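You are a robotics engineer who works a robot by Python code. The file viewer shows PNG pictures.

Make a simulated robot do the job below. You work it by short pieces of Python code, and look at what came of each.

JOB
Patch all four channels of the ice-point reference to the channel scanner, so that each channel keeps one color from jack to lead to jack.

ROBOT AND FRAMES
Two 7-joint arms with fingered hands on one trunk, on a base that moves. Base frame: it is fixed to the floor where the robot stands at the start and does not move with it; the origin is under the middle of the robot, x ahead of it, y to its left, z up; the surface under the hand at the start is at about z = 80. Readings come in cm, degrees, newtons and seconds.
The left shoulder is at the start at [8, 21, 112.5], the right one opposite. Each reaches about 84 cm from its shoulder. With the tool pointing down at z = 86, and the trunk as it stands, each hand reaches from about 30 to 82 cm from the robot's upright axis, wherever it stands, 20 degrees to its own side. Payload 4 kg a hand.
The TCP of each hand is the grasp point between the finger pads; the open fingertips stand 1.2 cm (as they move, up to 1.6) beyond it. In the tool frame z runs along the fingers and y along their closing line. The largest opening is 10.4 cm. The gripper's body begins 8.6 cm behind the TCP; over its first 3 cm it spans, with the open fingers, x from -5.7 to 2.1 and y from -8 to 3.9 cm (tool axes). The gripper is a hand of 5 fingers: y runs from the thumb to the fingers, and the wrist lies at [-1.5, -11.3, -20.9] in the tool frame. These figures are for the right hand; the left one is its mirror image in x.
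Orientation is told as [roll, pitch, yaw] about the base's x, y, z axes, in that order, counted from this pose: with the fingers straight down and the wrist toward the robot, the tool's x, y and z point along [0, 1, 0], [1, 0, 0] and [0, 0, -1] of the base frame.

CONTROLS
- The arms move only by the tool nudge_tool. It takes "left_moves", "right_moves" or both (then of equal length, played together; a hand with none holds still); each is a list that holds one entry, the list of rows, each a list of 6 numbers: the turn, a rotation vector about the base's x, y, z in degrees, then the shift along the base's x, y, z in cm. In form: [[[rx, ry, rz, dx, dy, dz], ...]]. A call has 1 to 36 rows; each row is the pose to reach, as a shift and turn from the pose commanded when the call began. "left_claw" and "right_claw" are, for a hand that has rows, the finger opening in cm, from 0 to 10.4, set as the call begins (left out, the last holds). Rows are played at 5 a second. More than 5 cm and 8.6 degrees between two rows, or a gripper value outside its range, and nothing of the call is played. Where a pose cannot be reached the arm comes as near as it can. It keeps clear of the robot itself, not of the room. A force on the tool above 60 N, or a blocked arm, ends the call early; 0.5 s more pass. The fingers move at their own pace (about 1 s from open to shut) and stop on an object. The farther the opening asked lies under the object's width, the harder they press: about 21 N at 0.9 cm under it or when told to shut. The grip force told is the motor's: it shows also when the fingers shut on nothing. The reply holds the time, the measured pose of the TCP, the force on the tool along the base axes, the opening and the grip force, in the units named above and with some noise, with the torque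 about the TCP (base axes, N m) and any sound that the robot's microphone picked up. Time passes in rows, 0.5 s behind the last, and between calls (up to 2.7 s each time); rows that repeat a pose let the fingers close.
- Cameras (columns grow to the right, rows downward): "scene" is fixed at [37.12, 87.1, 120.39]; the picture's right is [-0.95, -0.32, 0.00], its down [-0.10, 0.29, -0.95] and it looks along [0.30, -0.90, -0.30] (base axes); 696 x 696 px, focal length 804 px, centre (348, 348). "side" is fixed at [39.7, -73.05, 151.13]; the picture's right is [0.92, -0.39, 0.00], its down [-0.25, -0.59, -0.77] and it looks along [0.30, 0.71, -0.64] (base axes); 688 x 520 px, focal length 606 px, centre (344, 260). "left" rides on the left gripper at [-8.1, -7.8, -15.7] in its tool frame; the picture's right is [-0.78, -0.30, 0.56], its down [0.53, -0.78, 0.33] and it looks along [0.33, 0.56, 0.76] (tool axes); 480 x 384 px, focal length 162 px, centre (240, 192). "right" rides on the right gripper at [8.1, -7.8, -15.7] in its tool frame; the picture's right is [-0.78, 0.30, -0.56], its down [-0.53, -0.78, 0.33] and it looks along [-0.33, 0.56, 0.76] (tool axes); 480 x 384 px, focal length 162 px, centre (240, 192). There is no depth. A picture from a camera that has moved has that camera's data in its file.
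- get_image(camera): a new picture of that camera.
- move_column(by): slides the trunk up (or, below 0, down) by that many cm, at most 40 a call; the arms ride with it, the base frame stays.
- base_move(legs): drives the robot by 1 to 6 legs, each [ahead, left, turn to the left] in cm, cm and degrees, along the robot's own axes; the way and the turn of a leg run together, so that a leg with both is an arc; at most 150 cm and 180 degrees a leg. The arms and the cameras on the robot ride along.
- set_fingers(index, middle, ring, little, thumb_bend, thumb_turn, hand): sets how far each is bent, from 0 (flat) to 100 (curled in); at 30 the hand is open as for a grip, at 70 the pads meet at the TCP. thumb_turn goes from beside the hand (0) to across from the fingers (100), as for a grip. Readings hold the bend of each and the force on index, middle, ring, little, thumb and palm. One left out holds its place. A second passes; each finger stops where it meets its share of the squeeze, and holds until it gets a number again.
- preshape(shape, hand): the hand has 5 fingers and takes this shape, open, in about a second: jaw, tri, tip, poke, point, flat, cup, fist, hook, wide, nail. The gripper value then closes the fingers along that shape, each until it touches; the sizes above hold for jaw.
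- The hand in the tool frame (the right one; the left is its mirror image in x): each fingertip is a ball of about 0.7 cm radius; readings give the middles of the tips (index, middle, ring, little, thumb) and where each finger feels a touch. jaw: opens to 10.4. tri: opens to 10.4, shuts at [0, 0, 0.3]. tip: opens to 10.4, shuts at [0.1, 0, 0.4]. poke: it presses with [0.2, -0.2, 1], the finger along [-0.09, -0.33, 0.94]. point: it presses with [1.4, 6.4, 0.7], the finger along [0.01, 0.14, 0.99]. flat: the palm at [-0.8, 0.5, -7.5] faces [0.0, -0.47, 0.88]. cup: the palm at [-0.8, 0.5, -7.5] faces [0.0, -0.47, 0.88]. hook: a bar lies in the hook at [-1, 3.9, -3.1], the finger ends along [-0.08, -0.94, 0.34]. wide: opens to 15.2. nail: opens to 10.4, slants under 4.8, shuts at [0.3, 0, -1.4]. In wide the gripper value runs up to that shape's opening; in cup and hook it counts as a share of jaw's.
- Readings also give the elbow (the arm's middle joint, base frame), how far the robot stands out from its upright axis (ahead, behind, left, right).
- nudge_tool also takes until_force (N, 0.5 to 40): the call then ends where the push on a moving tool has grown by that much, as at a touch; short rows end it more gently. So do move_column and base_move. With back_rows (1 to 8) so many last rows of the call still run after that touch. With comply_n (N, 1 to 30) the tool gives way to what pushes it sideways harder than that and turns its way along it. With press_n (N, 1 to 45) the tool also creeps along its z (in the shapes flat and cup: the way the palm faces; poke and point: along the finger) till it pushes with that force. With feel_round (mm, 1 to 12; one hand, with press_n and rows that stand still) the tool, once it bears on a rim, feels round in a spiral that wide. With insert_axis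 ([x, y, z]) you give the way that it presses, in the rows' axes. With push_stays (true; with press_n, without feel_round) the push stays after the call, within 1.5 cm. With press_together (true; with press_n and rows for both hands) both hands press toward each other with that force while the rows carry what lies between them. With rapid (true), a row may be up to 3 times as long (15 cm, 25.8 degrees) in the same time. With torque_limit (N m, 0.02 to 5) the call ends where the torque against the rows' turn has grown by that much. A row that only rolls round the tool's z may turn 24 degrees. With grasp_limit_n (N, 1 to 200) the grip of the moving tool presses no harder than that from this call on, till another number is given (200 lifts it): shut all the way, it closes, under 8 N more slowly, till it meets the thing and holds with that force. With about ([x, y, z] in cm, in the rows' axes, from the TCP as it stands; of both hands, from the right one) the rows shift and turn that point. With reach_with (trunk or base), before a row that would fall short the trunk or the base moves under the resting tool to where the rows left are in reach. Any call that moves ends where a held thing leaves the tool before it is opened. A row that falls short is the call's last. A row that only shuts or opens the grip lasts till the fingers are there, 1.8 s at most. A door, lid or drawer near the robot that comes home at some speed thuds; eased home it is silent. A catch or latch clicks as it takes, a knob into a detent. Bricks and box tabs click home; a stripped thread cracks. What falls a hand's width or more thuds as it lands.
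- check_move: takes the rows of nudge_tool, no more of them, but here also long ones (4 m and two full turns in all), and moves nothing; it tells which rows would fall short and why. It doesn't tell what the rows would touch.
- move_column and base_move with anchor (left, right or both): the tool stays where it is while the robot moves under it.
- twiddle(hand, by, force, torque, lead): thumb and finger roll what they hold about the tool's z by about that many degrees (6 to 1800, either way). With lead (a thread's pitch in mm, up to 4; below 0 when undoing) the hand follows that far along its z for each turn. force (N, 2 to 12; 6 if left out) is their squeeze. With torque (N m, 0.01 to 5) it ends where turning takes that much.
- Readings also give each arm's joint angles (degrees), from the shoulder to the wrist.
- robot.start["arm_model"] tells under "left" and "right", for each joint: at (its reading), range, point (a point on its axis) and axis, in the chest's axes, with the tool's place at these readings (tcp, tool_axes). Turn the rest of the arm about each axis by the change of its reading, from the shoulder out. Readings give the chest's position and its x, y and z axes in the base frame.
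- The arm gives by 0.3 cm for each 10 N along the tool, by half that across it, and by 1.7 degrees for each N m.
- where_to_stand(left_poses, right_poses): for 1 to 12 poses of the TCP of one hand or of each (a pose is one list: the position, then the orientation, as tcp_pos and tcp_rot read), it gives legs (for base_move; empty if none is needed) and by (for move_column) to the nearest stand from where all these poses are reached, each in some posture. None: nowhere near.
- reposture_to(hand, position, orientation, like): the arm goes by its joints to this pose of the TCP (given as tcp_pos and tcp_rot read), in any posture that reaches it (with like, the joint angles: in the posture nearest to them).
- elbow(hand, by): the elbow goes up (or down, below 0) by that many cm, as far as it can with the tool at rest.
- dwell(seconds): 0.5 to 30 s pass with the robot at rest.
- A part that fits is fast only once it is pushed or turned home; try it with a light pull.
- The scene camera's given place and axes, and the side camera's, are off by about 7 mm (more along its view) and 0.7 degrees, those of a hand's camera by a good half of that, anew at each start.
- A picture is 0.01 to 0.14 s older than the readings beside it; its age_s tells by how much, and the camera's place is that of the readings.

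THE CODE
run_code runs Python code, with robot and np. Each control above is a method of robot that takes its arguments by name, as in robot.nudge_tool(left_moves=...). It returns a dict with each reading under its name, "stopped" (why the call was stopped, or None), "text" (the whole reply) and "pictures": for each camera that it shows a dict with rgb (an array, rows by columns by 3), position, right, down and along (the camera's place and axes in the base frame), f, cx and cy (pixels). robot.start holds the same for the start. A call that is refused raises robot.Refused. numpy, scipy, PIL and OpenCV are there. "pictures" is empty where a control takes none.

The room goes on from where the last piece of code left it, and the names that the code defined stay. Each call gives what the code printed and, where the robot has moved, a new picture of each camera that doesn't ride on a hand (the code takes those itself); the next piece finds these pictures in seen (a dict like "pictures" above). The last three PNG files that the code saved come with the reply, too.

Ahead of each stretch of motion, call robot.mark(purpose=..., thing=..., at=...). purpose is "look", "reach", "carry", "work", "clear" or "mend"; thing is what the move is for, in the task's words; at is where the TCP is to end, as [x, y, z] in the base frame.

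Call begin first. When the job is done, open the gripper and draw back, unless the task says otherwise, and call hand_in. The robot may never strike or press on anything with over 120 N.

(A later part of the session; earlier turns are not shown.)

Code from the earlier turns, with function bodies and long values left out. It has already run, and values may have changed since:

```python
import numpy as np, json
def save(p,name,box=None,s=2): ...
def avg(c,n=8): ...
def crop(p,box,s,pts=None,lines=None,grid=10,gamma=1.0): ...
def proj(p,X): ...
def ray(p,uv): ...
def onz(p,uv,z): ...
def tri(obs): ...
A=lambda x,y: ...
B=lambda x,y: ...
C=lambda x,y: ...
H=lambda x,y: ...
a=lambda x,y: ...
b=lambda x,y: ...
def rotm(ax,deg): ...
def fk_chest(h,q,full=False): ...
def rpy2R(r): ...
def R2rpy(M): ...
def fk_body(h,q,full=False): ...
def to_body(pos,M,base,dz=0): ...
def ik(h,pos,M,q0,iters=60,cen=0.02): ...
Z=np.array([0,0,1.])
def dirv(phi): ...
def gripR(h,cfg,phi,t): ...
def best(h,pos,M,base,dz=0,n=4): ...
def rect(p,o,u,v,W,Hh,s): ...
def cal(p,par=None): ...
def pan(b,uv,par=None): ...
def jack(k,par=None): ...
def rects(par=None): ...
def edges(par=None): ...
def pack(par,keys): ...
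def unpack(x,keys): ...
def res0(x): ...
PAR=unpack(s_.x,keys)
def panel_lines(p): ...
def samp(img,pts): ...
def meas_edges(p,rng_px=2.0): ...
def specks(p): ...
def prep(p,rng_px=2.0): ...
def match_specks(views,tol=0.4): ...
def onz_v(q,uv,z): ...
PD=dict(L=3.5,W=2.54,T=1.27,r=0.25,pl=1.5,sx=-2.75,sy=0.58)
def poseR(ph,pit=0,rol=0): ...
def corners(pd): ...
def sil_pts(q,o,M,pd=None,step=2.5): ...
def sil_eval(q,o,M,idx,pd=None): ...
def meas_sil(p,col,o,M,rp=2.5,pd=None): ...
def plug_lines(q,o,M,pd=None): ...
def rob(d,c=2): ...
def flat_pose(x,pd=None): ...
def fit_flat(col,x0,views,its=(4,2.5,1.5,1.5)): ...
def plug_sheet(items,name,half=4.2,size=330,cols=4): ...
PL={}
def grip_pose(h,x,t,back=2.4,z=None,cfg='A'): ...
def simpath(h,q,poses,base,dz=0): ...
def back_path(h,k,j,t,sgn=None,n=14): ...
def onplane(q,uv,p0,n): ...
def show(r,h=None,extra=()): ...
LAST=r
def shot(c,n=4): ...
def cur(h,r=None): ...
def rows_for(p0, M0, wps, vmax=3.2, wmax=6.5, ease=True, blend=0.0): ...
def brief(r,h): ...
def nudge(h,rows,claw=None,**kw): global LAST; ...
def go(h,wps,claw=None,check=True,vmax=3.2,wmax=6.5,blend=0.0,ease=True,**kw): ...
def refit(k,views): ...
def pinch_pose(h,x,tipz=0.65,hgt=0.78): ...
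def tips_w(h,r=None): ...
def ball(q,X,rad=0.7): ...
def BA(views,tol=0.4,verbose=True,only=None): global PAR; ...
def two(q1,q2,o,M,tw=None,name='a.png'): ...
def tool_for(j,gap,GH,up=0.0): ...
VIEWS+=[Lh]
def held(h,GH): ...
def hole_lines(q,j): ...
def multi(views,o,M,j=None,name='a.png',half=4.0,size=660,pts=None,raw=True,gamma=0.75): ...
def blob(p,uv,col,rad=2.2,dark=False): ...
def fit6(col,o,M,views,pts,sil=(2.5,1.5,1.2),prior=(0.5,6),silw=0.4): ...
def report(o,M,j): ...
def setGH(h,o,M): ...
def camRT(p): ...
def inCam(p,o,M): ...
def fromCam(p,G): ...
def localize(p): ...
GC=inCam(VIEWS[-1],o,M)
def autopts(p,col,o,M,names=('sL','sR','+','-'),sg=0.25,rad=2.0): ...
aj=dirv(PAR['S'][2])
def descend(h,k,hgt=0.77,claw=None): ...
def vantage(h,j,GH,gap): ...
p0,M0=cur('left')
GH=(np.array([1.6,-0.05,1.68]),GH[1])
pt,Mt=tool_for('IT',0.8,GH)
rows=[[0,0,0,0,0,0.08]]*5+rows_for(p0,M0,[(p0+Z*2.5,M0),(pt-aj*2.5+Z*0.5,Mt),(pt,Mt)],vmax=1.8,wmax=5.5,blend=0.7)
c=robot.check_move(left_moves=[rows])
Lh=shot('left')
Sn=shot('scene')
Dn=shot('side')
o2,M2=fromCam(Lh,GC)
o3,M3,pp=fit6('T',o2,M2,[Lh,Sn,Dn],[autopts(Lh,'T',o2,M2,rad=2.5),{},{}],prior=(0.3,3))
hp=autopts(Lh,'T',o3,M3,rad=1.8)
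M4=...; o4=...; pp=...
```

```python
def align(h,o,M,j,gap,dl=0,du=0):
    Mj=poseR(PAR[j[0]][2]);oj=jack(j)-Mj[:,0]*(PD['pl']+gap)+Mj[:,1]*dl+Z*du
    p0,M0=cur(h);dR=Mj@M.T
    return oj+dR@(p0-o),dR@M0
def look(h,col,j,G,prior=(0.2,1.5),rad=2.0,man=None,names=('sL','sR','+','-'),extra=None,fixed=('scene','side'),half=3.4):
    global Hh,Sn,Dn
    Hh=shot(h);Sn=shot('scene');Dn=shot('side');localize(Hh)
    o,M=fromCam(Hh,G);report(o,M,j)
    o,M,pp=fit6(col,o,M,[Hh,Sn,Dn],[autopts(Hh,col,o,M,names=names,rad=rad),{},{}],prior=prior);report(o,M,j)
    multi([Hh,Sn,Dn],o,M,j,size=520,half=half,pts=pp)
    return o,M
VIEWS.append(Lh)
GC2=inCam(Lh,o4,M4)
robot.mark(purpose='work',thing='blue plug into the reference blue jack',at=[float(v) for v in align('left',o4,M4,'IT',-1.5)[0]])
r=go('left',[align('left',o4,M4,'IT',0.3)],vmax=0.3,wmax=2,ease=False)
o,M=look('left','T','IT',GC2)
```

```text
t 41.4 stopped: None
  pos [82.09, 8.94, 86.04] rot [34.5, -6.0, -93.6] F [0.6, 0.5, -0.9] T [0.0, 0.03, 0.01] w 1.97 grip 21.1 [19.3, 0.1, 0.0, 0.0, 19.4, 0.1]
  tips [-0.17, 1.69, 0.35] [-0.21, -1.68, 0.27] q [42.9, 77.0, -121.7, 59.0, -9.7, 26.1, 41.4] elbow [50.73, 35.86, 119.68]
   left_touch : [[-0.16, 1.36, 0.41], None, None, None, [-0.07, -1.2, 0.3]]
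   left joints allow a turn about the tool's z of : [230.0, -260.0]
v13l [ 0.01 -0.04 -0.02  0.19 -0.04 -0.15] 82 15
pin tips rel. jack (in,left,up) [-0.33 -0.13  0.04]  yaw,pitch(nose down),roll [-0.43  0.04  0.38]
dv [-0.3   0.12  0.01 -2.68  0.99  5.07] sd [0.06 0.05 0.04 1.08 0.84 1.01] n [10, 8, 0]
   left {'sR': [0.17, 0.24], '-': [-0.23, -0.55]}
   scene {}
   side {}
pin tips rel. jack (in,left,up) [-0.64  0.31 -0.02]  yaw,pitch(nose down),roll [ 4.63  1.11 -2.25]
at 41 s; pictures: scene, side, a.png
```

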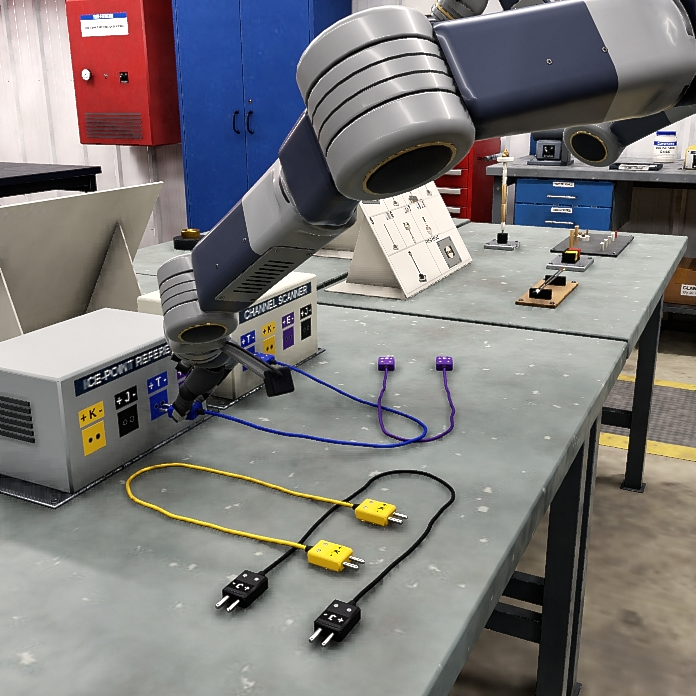

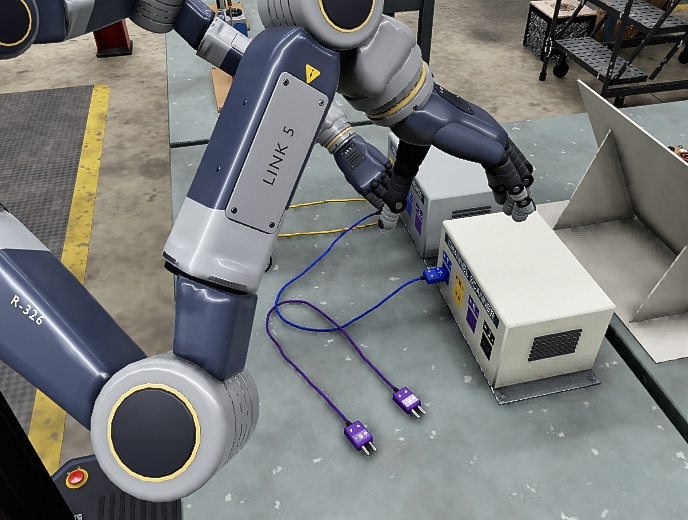

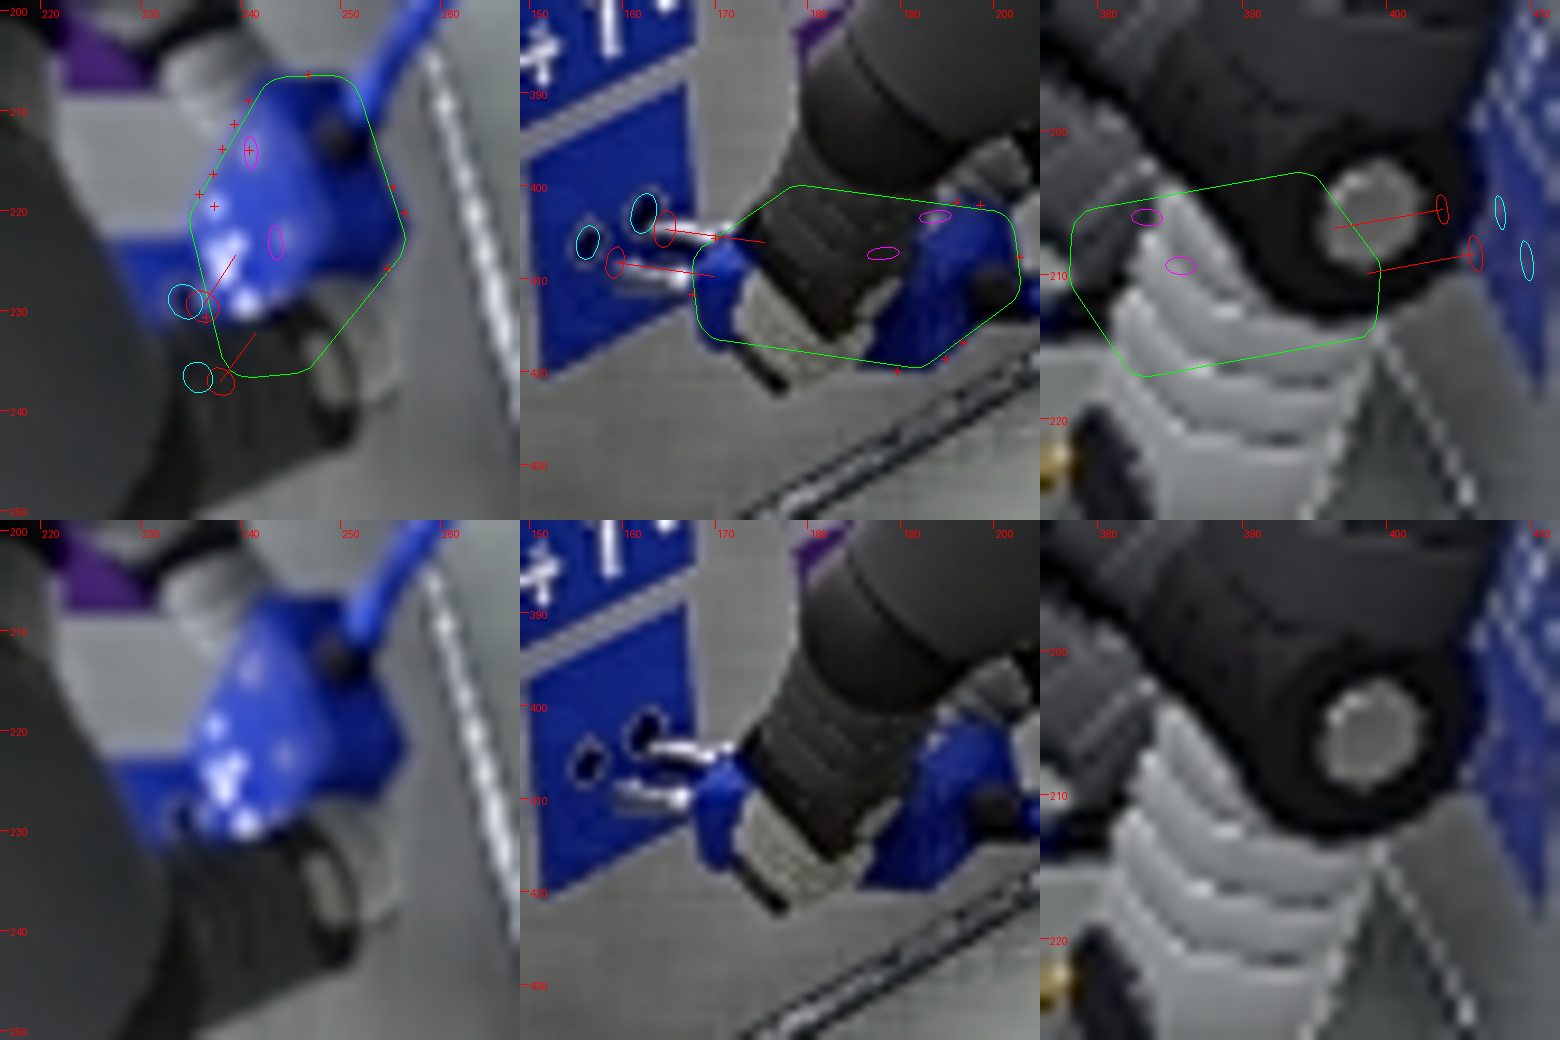

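```python
o1,M1=fromCam(Hh,GC)
hp=autopts(Hh,'T',o,M,rad=2.2)
o4,M4,pp=fit6('T',o1,M1,[Hh,Sn,Dn],[hp,{'pL':(np.array([159.4,408.6]),.4),'pR':(np.array([162.6,404.6]),.6)},{}],prior=(0.3,3));report(o4,M4,'IT')
multi([Hh,Sn,Dn],o4,M4,'IT',size=520,half=3.4,pts=pp,name='b.png')
GC2=inCam(Hh,o4,M4)
r=go('left',[align('left',o4,M4,'IT',0.3)],vmax=0.3,wmax=2,ease=False,grasp_limit_n=12)
o,M=look('left','T','IT',GC2)
```

```text
dv [-0.07 -0.07 -0.06 -0.77  0.74  2.41] sd [0.05 0.04 0.03 0.97 0.59 0.78] n [10, 9, 0]
   left {'sL': [-0.23, 0.04], 'sR': [0.17, 0.02], '+': [-0.22, 0.26], '-': [-0.3, -0.28]}
   scene {'pL': [-0.7, 0.35], 'pR': [1.05, 0.18]}
   side {}
pin tips rel. jack (in,left,up) [-0.58  0.38 -0.06]  yaw,pitch(nose down),roll [ 7.4   0.47 -5.6 ]
t 42.9 stopped: None
  pos [82.22, 9.03, 86.04] rot [34.8, -0.5, -100.7] F [0.7, -0.9, -0.5] T [-0.03, 0.03, 0.0] w 2.07 grip 12.3 [11.1, 0.0, 0.0, 0.0, 10.9, 0.0]
  tips [-0.18, 1.72, 0.39] [-0.33, -1.73, 0.31] q [39.3, 79.6, -124.1, 55.6, -12.4, 31.2, 40.8] elbow [51.92, 34.59, 121.36]
   left_touch : [[-0.17, 1.31, 0.41], None, None, None, [-0.2, -1.18, 0.32]]
   left joints allow a turn about the tool's z of : [230.0, -260.0]
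v14l [-0.07 -0.02 -0.   -0.04  0.07 -0.01] 77 14
pin tips rel. jack (in,left,up) [-0.3  -0.03 -0.02]  yaw,pitch(nose down),roll [ 0.32  0.05 -0.31]
dv [ 0.04  0.01 -0.03 -2.65  1.28  3.01] sd [0.07 0.05 0.04 0.84 0.76 0.83] n [11, 8, 0]
   left {'sL': [-0.12, 0.1], 'sR': [0.11, -0.04], '+': [-0.34, 0.39], '-': [-0.22, -0.46]}
   scene {}
   side {}
pin tips rel. jack (in,left,up) [-0.27  0.16 -0.13]  yaw,pitch(nose down),roll [ 3.3   1.42 -2.93]
at 43 s; pictures: scene, side, b.png, a.png
```

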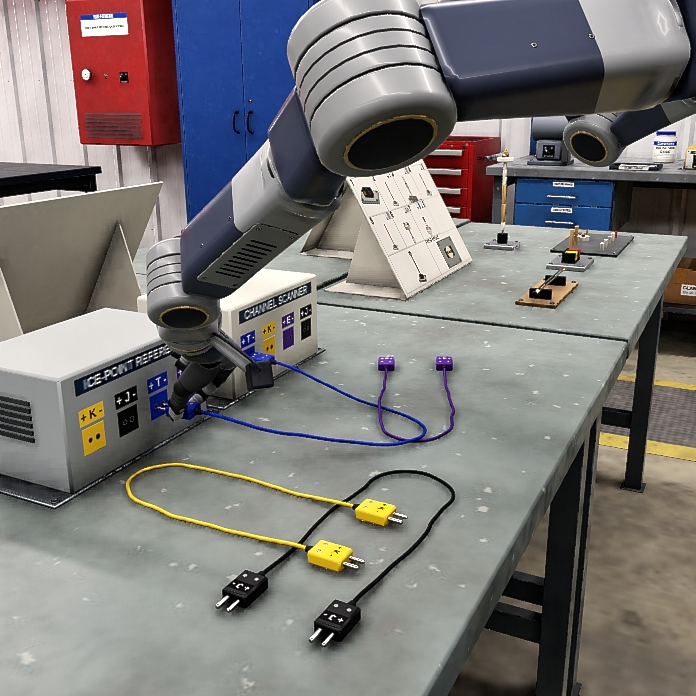

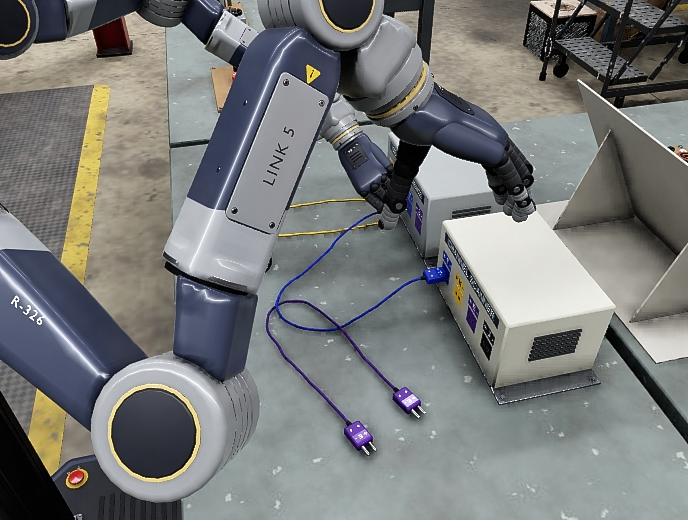

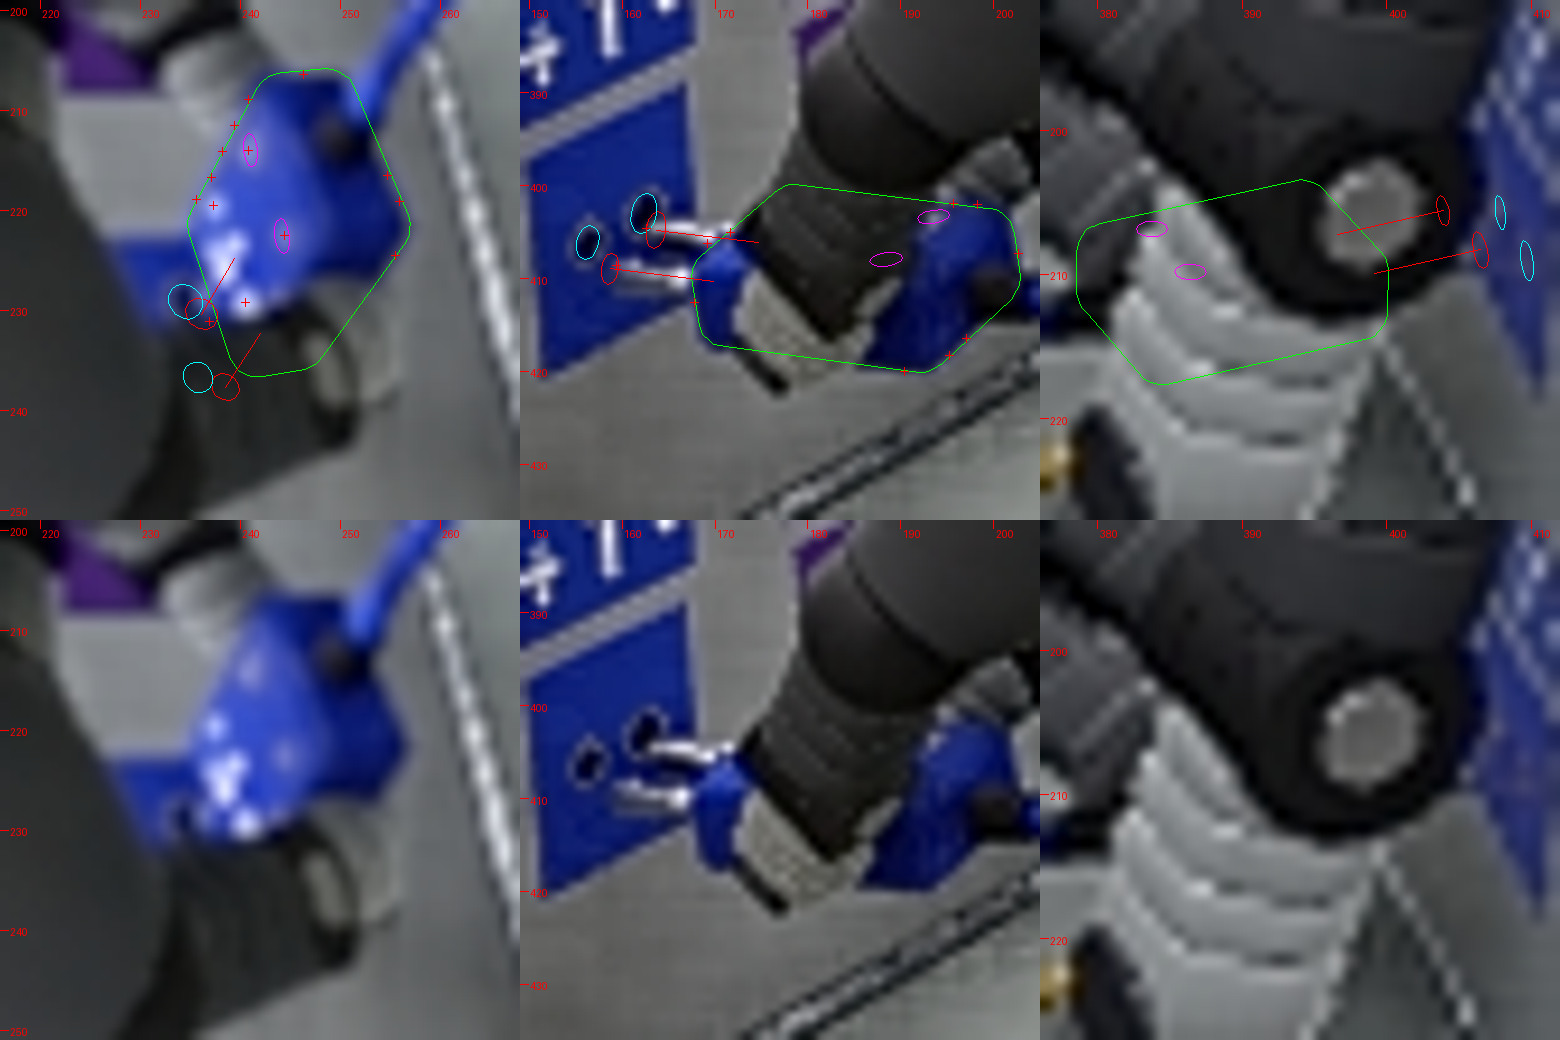

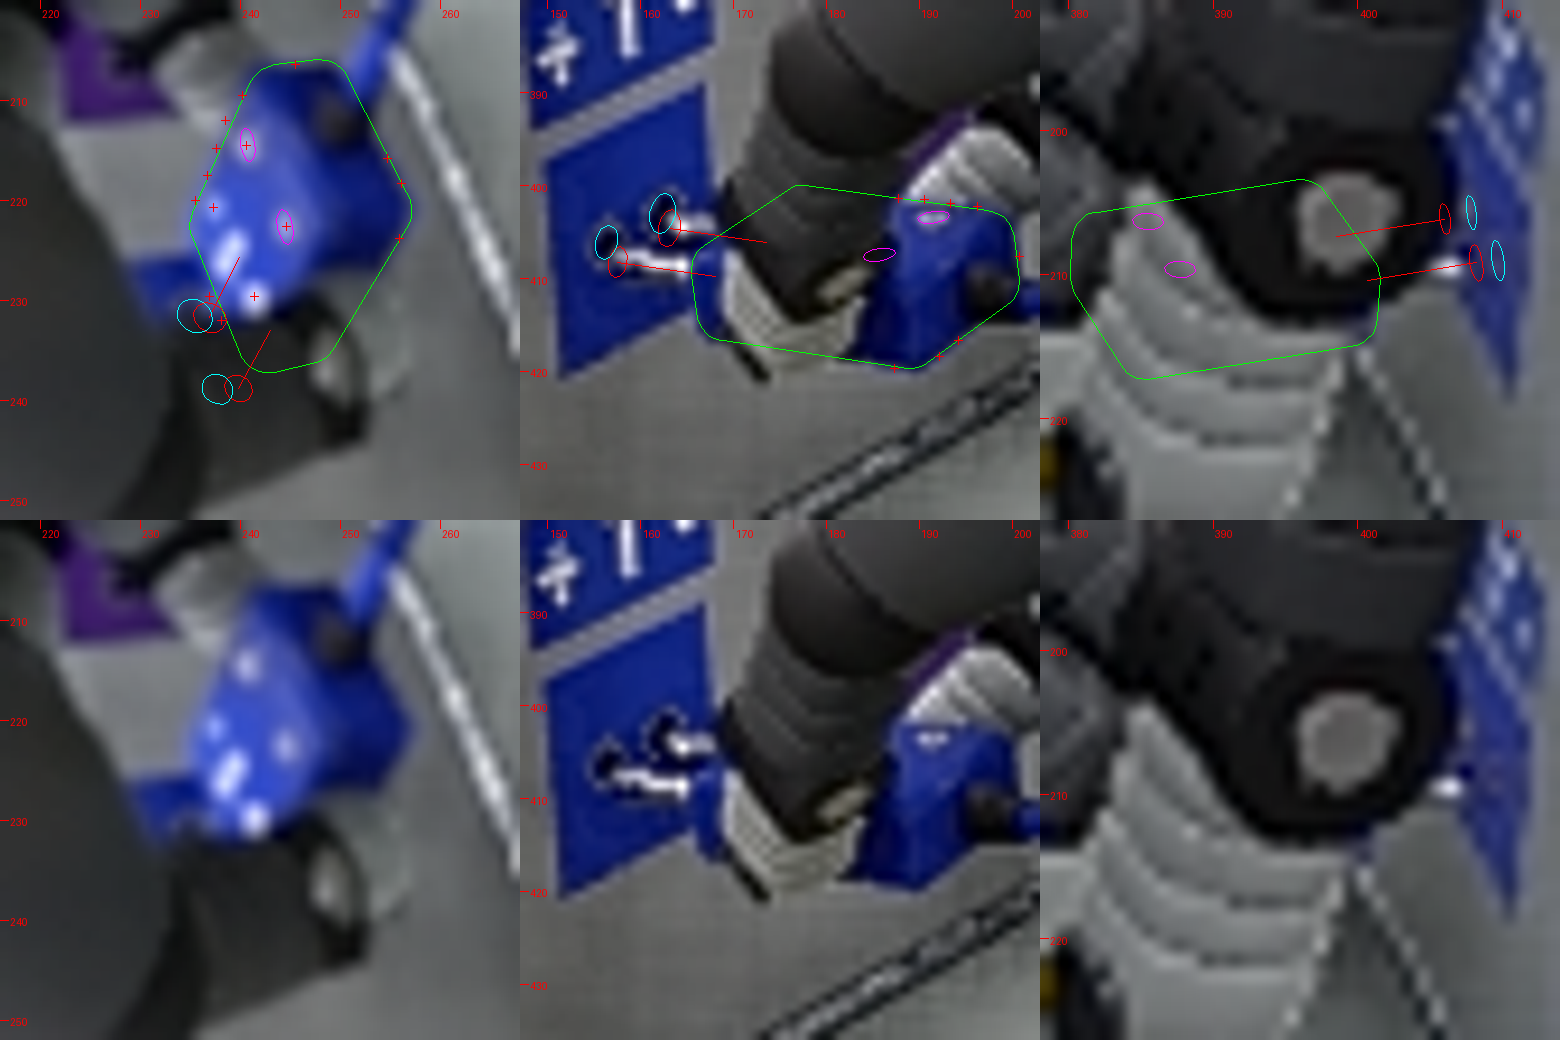

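```python
o4,M4,pp=fit6('T',o,M,[Hh,Sn,Dn],[autopts(Hh,'T',o,M),{'pL':(np.array([157.2,407.8]),.4)},{'pR':(np.array([407.8,209.2]),.5)}],prior=(0.3,3),sil=(1.5,1.2));report(o4,M4,'IT')
GC2=inCam(Hh,o4,M4)
r=go('left',[align('left',o4,M4,'IT',0.2)],vmax=0.3,wmax=2,ease=False)
o,M=look('left','T','IT',GC2)
```

```text
dv [ 0.   -0.    0.   -0.56 -0.46  0.66] sd [0.05 0.04 0.03 0.92 0.57 0.74] n [11, 8, 0]
   left {'sL': [-0.04, 0.02], 'sR': [0.04, -0.1], '+': [-0.27, 0.45], '-': [-0.3, -0.27]}
   scene {'pL': [0.13, 0.38]}
   side {'pR': [0.4, -0.28]}
pin tips rel. jack (in,left,up) [-0.26  0.2  -0.1 ]  yaw,pitch(nose down),roll [ 3.98  0.99 -3.47]
t 43.8 stopped: None
  pos [82.45, 9.1, 86.03] rot [35.5, 3.1, -104.8] F [-0.4, 0.3, 0.3] T [-0.02, 0.05, 0.0] w 2.03 grip 12.0 [11.4, 0.1, 0.1, 0.0, 11.3, 0.1]
  tips [-0.11, 1.84, 0.43] [-0.15, -1.78, 0.33] q [37.6, 80.7, -125.2, 54.4, -14.2, 32.9, 39.4] elbow [52.14, 33.69, 121.93]
   left_touch : [[-0.13, 1.4, 0.38], None, None, None, [-0.08, -1.22, 0.27]]
   left joints allow a turn about the tool's z of : [220.0, -270.0]
v15l [-0.02  0.02 -0.01 -0.03  0.08 -0.01] 81 15
pin tips rel. jack (in,left,up) [-0.08  0.04 -0.03]  yaw,pitch(nose down),roll [-0.02 -0.04 -0.09]
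dv [ 0.09 -0.05  0.05  1.71 -0.4  -2.84] sd [0.07 0.05 0.04 0.8  0.72 0.81] n [12, 9, 0]
   left {'sL': [0.14, 0.08], 'sR': [-0.21, -0.13], '+': [-0.22, -0.16], '-': [0.11, 0.45]}
   scene {}
   side {}
pin tips rel. jack (in,left,up) [ 0.   -0.18  0.04]  yaw,pitch(nose down),roll [-2.87 -0.39  1.63]
at 44 s; pictures: scene, side, a.png
```

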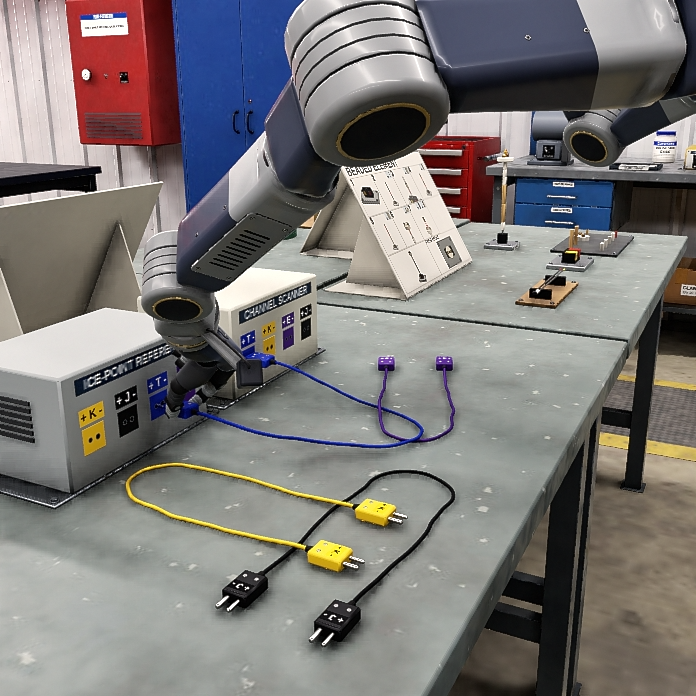

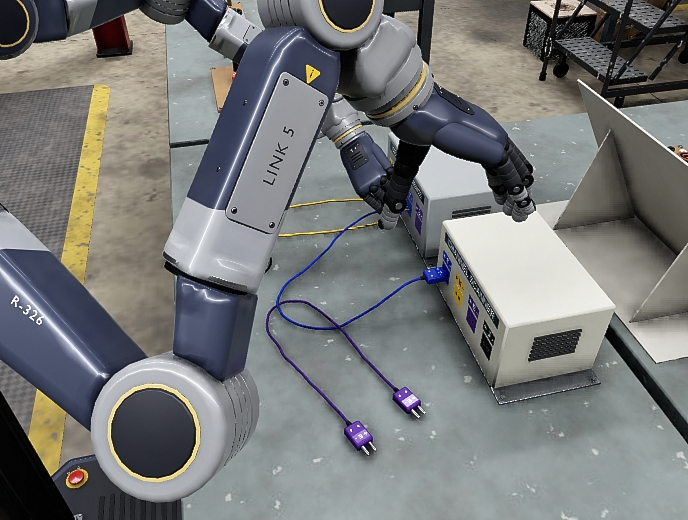

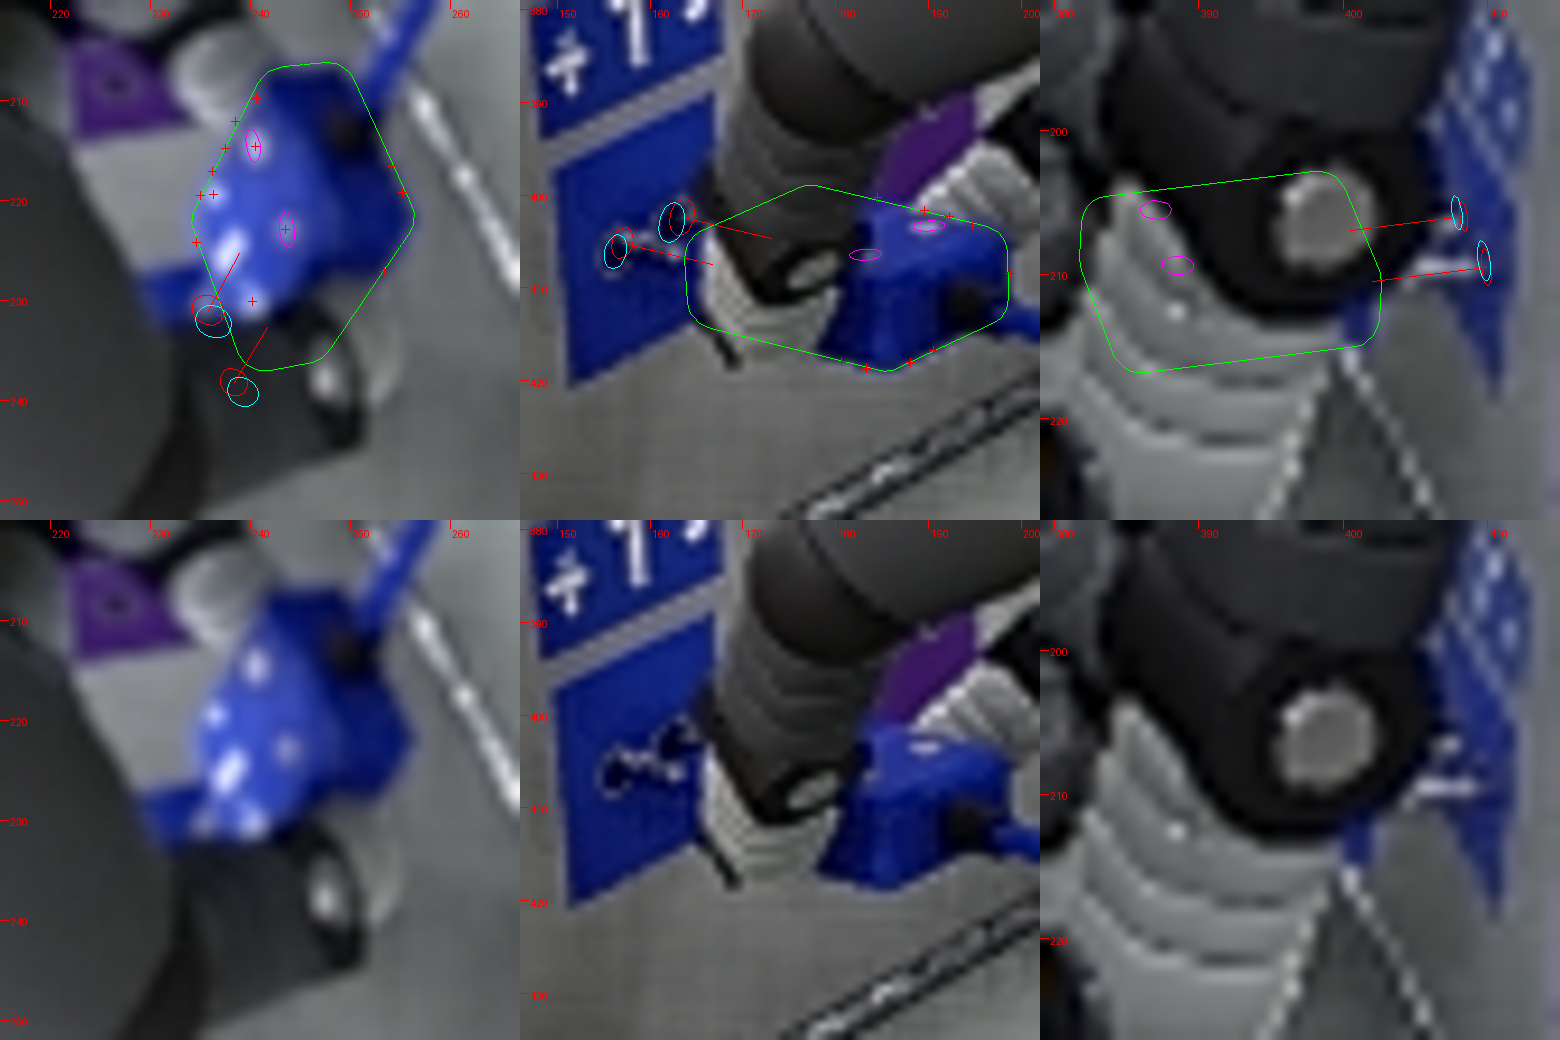

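```python
VIEWS.append(Hh)
GC2=inCam(Hh,o,M)
for i in range(3):
    LAST=robot.dwell(seconds=0.5);print(LAST['time'],LAST['left_fingertips'][0],LAST['left_fingertips'][4],LAST['left_ft_force'],LAST['left_grasp_force'])
o,M=look('left','T','IT',GC2,prior=(0.2,3))
```

```text
44.3 [-0.11, 1.84, 0.43] [-0.15, -1.78, 0.33] [-0.8, -0.5, 0.2] 12.7
44.8 [-0.11, 1.84, 0.43] [-0.15, -1.78, 0.33] [-0.5, 0.4, 0.0] 11.4
45.3 [-0.11, 1.84, 0.43] [-0.15, -1.78, 0.33] [0.0, 0.2, -0.4] 12.4
v16l [-0.    0.03 -0.02 -0.    0.1  -0.07] 80 15
pin tips rel. jack (in,left,up) [-0.02 -0.2  -0.  ]  yaw,pitch(nose down),roll [-2.88 -0.31  1.53]
dv [ 0.01 -0.   -0.    0.39 -0.45 -1.05] sd [0.07 0.05 0.04 0.95 0.79 0.94] n [12, 7, 0]
   left {'sL': [-0.0, 0.23], 'sR': [-0.08, -0.18], '+': [-0.26, -0.26], '-': [0.08, 0.34]}
   scene {}
   side {}
pin tips rel. jack (in,left,up) [-0.01 -0.27  0.02]  yaw,pitch(nose down),roll [-3.94 -0.73  1.94]
at 45 s; pictures: scene, side, a.png
```

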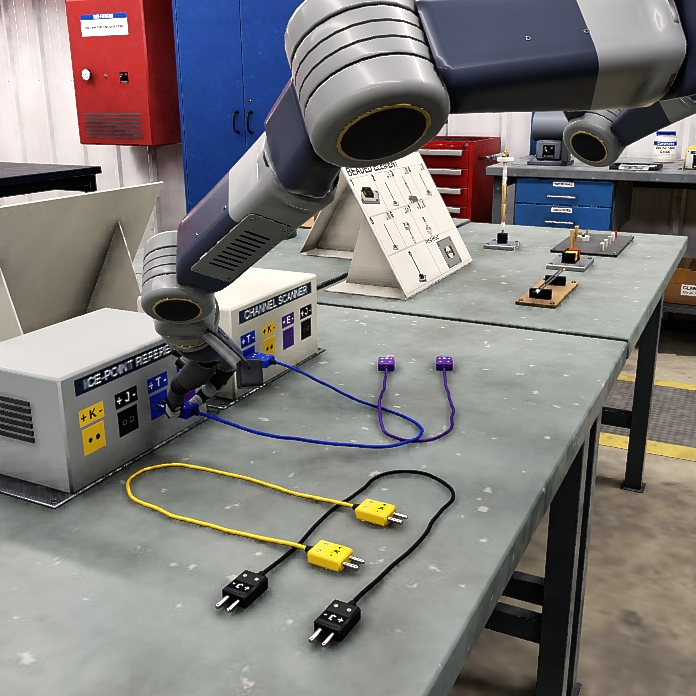

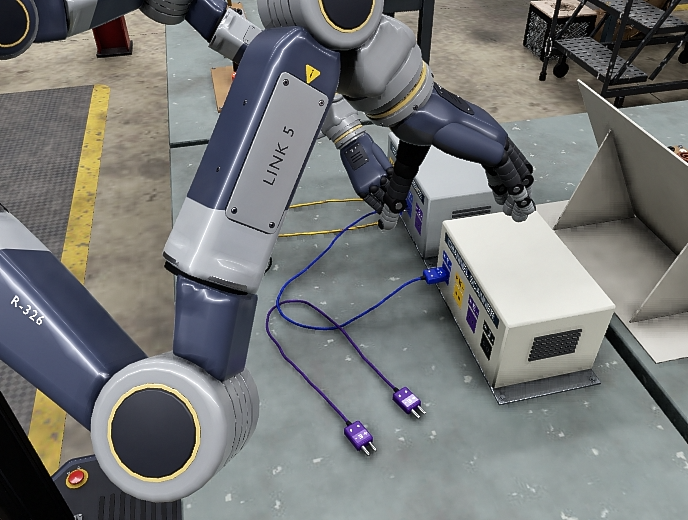

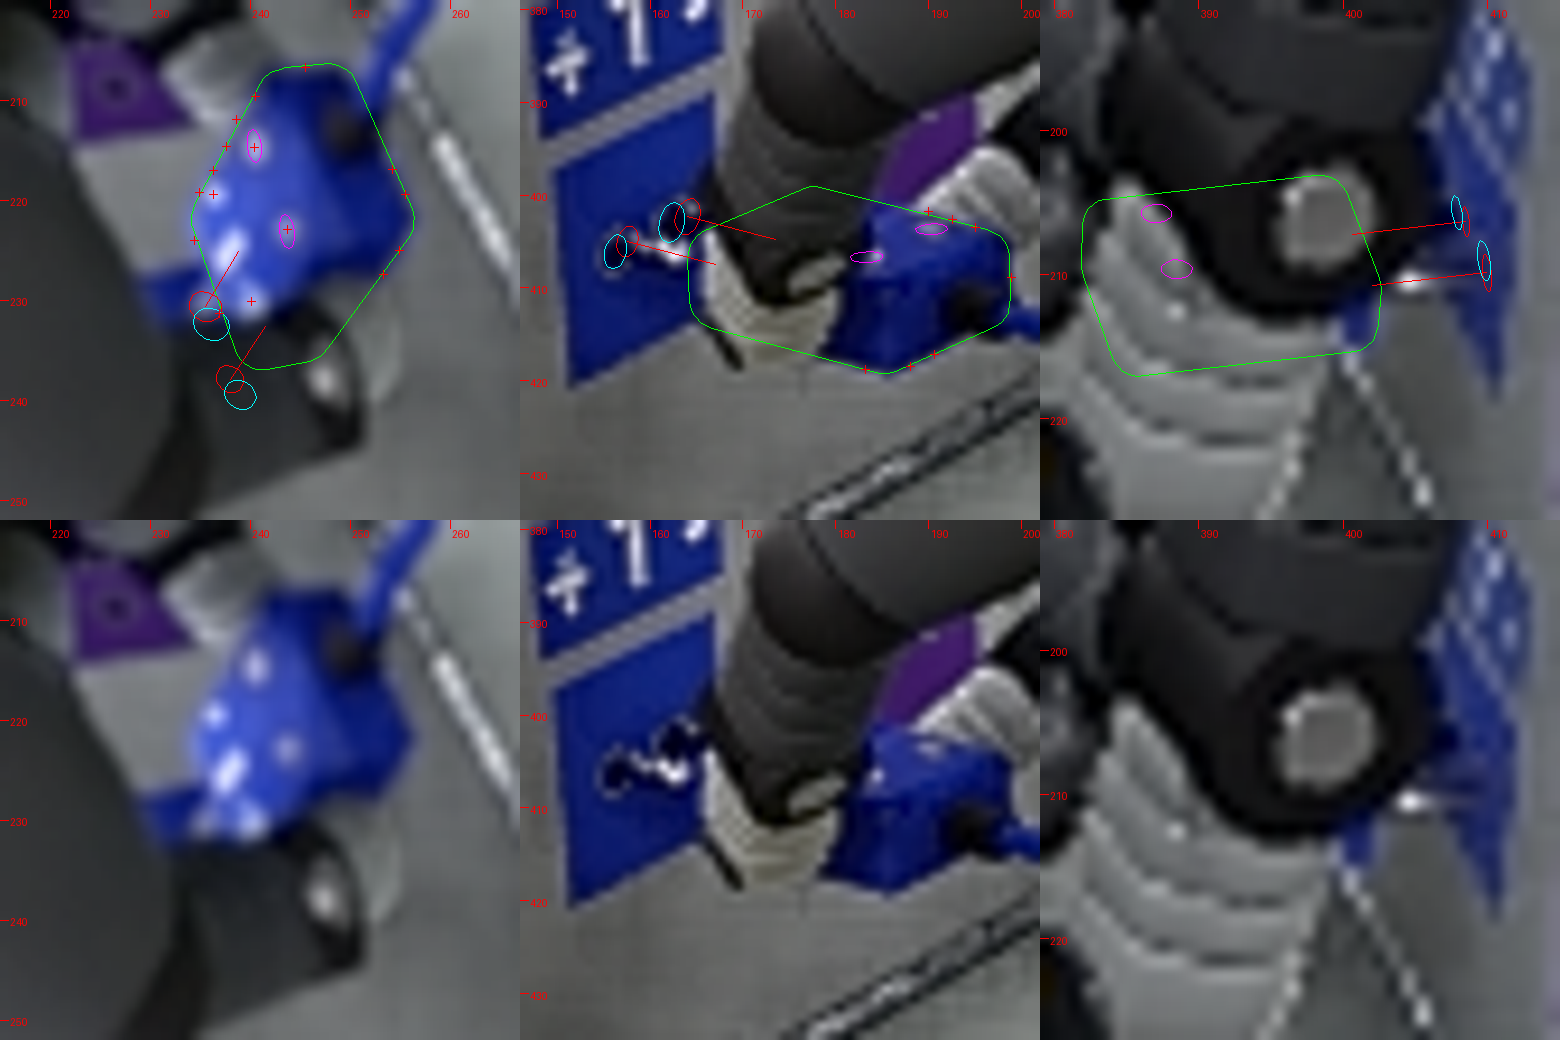

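```python
def start_pins(h,o,M,j,gap=0.2,depth=0.8,dl=0,du=0,F=4):
    p0,M0=cur(h);p1,M1=align(h,o,M,j,gap,dl,du);a=dirv(PAR[j[0]][2])
    rows=rows_for(p0,M0,[(p1,M1)],vmax=0.3,wmax=2,ease=False);last=np.array(rows[-1])
    n=int(np.ceil((gap+depth)/0.16))
    rows+=[list(map(float,last+np.r_[0,0,0,a*(gap+depth)*(i+1)/n])) for i in range(n)]
    return nudge(h,rows,until_force=F)
GC2=inCam(Hh,o,M)
r=start_pins('left',o,M,'IT',gap=0.15,dl=-0.02)
o,M=look('left','T','IT',GC2,prior=(0.2,3))
```

```text
t 47.4 stopped: None
  pos [82.93, 8.76, 86.26] rot [34.6, 0.7, -100.9] F [-3.5, 0.5, 0.5] T [-0.01, 0.03, 0.0] w 2.05 grip 12.0 [11.5, 0.1, 0.0, 0.1, 11.6, 0.0]
  tips [-0.11, 1.84, 0.43] [-0.15, -1.78, 0.33] q [37.4, 80.0, -124.6, 53.6, -12.8, 31.6, 42.0] elbow [52.51, 33.79, 121.33]
   left_touch : [[-0.1, 1.48, 0.42], None, None, None, [-0.1, -1.21, 0.27]]
   left joints allow a turn about the tool's z of : [230.0, -260.0]
v17l [-0.05 -0.03  0.04 -0.04  0.1  -0.12] 77 15
pin tips rel. jack (in,left,up) [ 0.57 -0.09  0.07]  yaw,pitch(nose down),roll [-0.04  0.12 -0.2 ]
dv [-0.1   0.01  0.   -0.26  0.26  1.03] sd [0.06 0.04 0.03 0.98 0.87 0.97] n [9, 8, 1]
   left {'sL': [-0.19, 0.18], '+': [-0.2, -0.2], '-': [0.26, 0.28]}
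   scene {}
   side {}
pin tips rel. jack (in,left,up) [ 0.47 -0.02  0.05]  yaw,pitch(nose down),roll [ 0.98  0.39 -0.45]
at 47 s; pictures: scene, side, a.png
```

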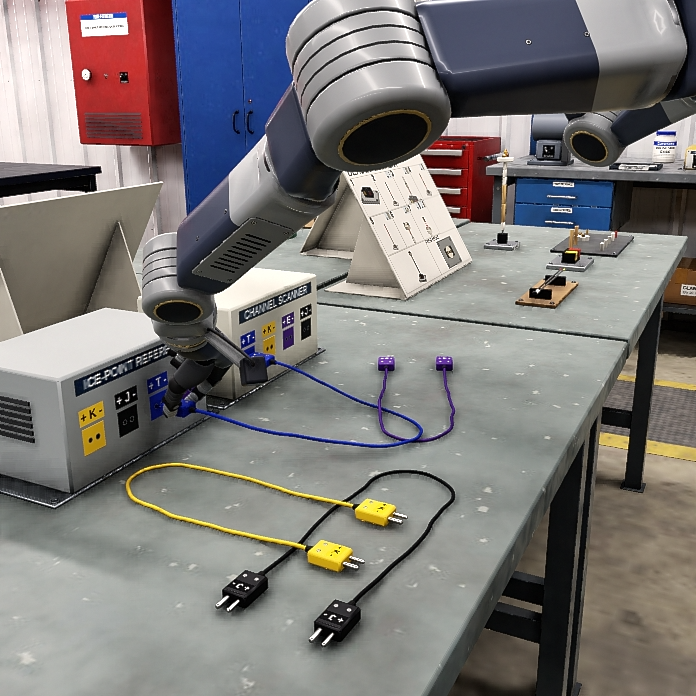

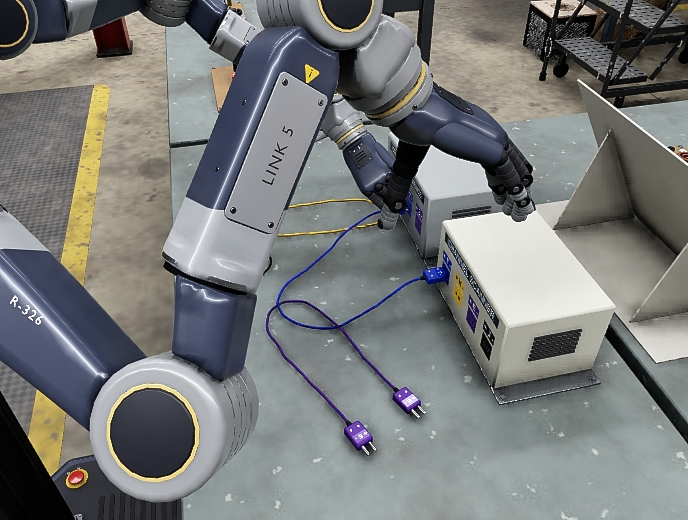

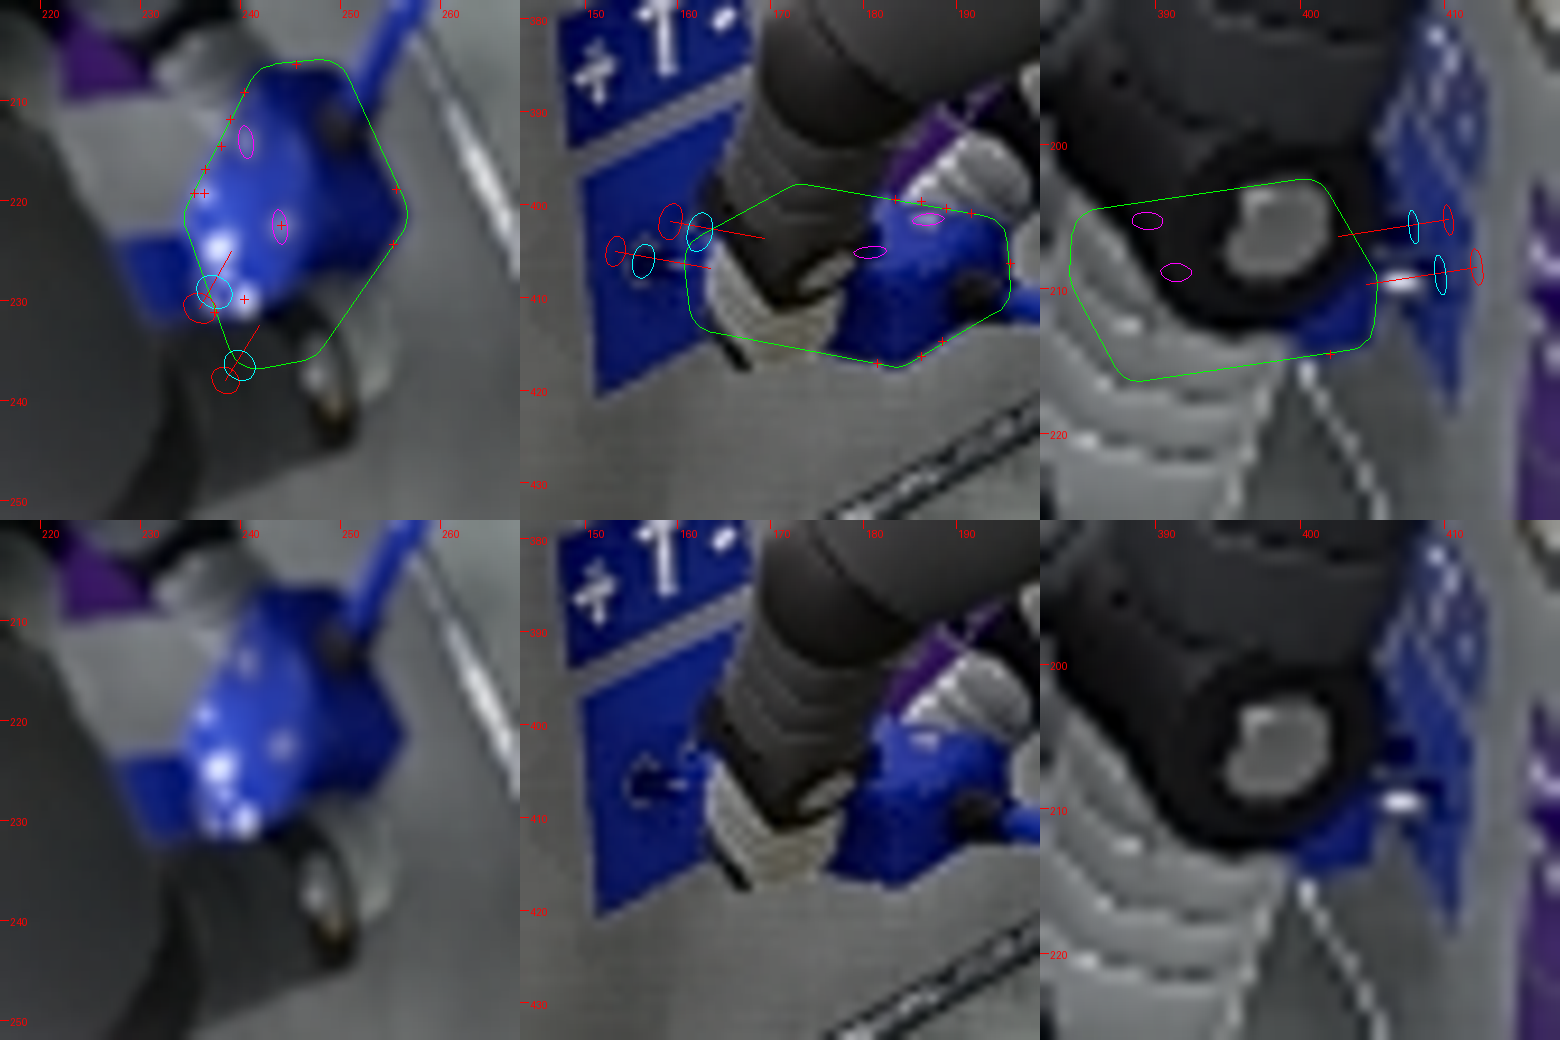

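```python
def press_home(h,j,dist,dl=0.0,du=0.0,F=13):
    a=dirv(PAR[j[0]][2]);l=np.cross(Z,a);n=int(np.ceil(dist/0.17))
    rows=[[0,0,0,*map(float,(a*dist+l*dl+Z*du)*(i+1)/n)] for i in range(n)]
    return nudge(h,rows,until_force=F,grasp_limit_n=200)
r=press_home('left','IT',1.95,dl=0.15,du=-0.05)
o,M=look('left','T','IT',GC2,prior=(0.3,3),rad=2.5)
```

```text
t 50.5 stopped: stopped in row 12 (left hand): the force on the tool changed by as much as was asked; the commanded pose now lies on the row's line, as far along as the tool got
  pos [83.98, 8.7, 86.09] rot [34.4, 1.1, -101.1] F [-5.6, 1.0, 0.1] T [0.01, 0.01, -0.03] w 2.05 grip 21.4 [19.9, 0.0, 0.1, 0.1, 19.8, 0.1]
  tips [-0.15, 1.59, 0.34] [-0.15, -1.78, 0.33] q [35.2, 79.4, -124.3, 49.6, -12.8, 33.8, 42.4] elbow [53.01, 32.59, 121.04]
   left_touch : [[-0.06, 1.28, 0.3], None, None, None, [-0.06, -1.34, 0.28]]
   left joints allow a turn about the tool's z of : [230.0, -260.0]
   heard : snap
   stopped in row 12 (left hand) : the force on the tool changed by as much as was asked; the commanded pose now lies on the row's line, as far along as the tool got
v18l [ 0.06 -0.13 -0.07 -0.02  0.05 -0.09] 71 13
pin tips rel. jack (in,left,up) [ 1.66 -0.14 -0.06]  yaw,pitch(nose down),roll [-0.3   0.39  0.07]
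dv [-0.05  0.04 -0.01 -0.9  -1.26  0.18] sd [0.06 0.04 0.03 1.02 0.88 0.95] n [11, 8, 3]
   left {'sL': [-0.12, 0.22], '+': [-0.28, -0.39], '-': [0.14, 0.41]}
   scene {}
   side {}
pin tips rel. jack (in,left,up) [ 1.61 -0.09  0.01]  yaw,pitch(nose down),roll [-0.12 -0.87 -0.83]
at 51 s; pictures: scene, side, a.png
```

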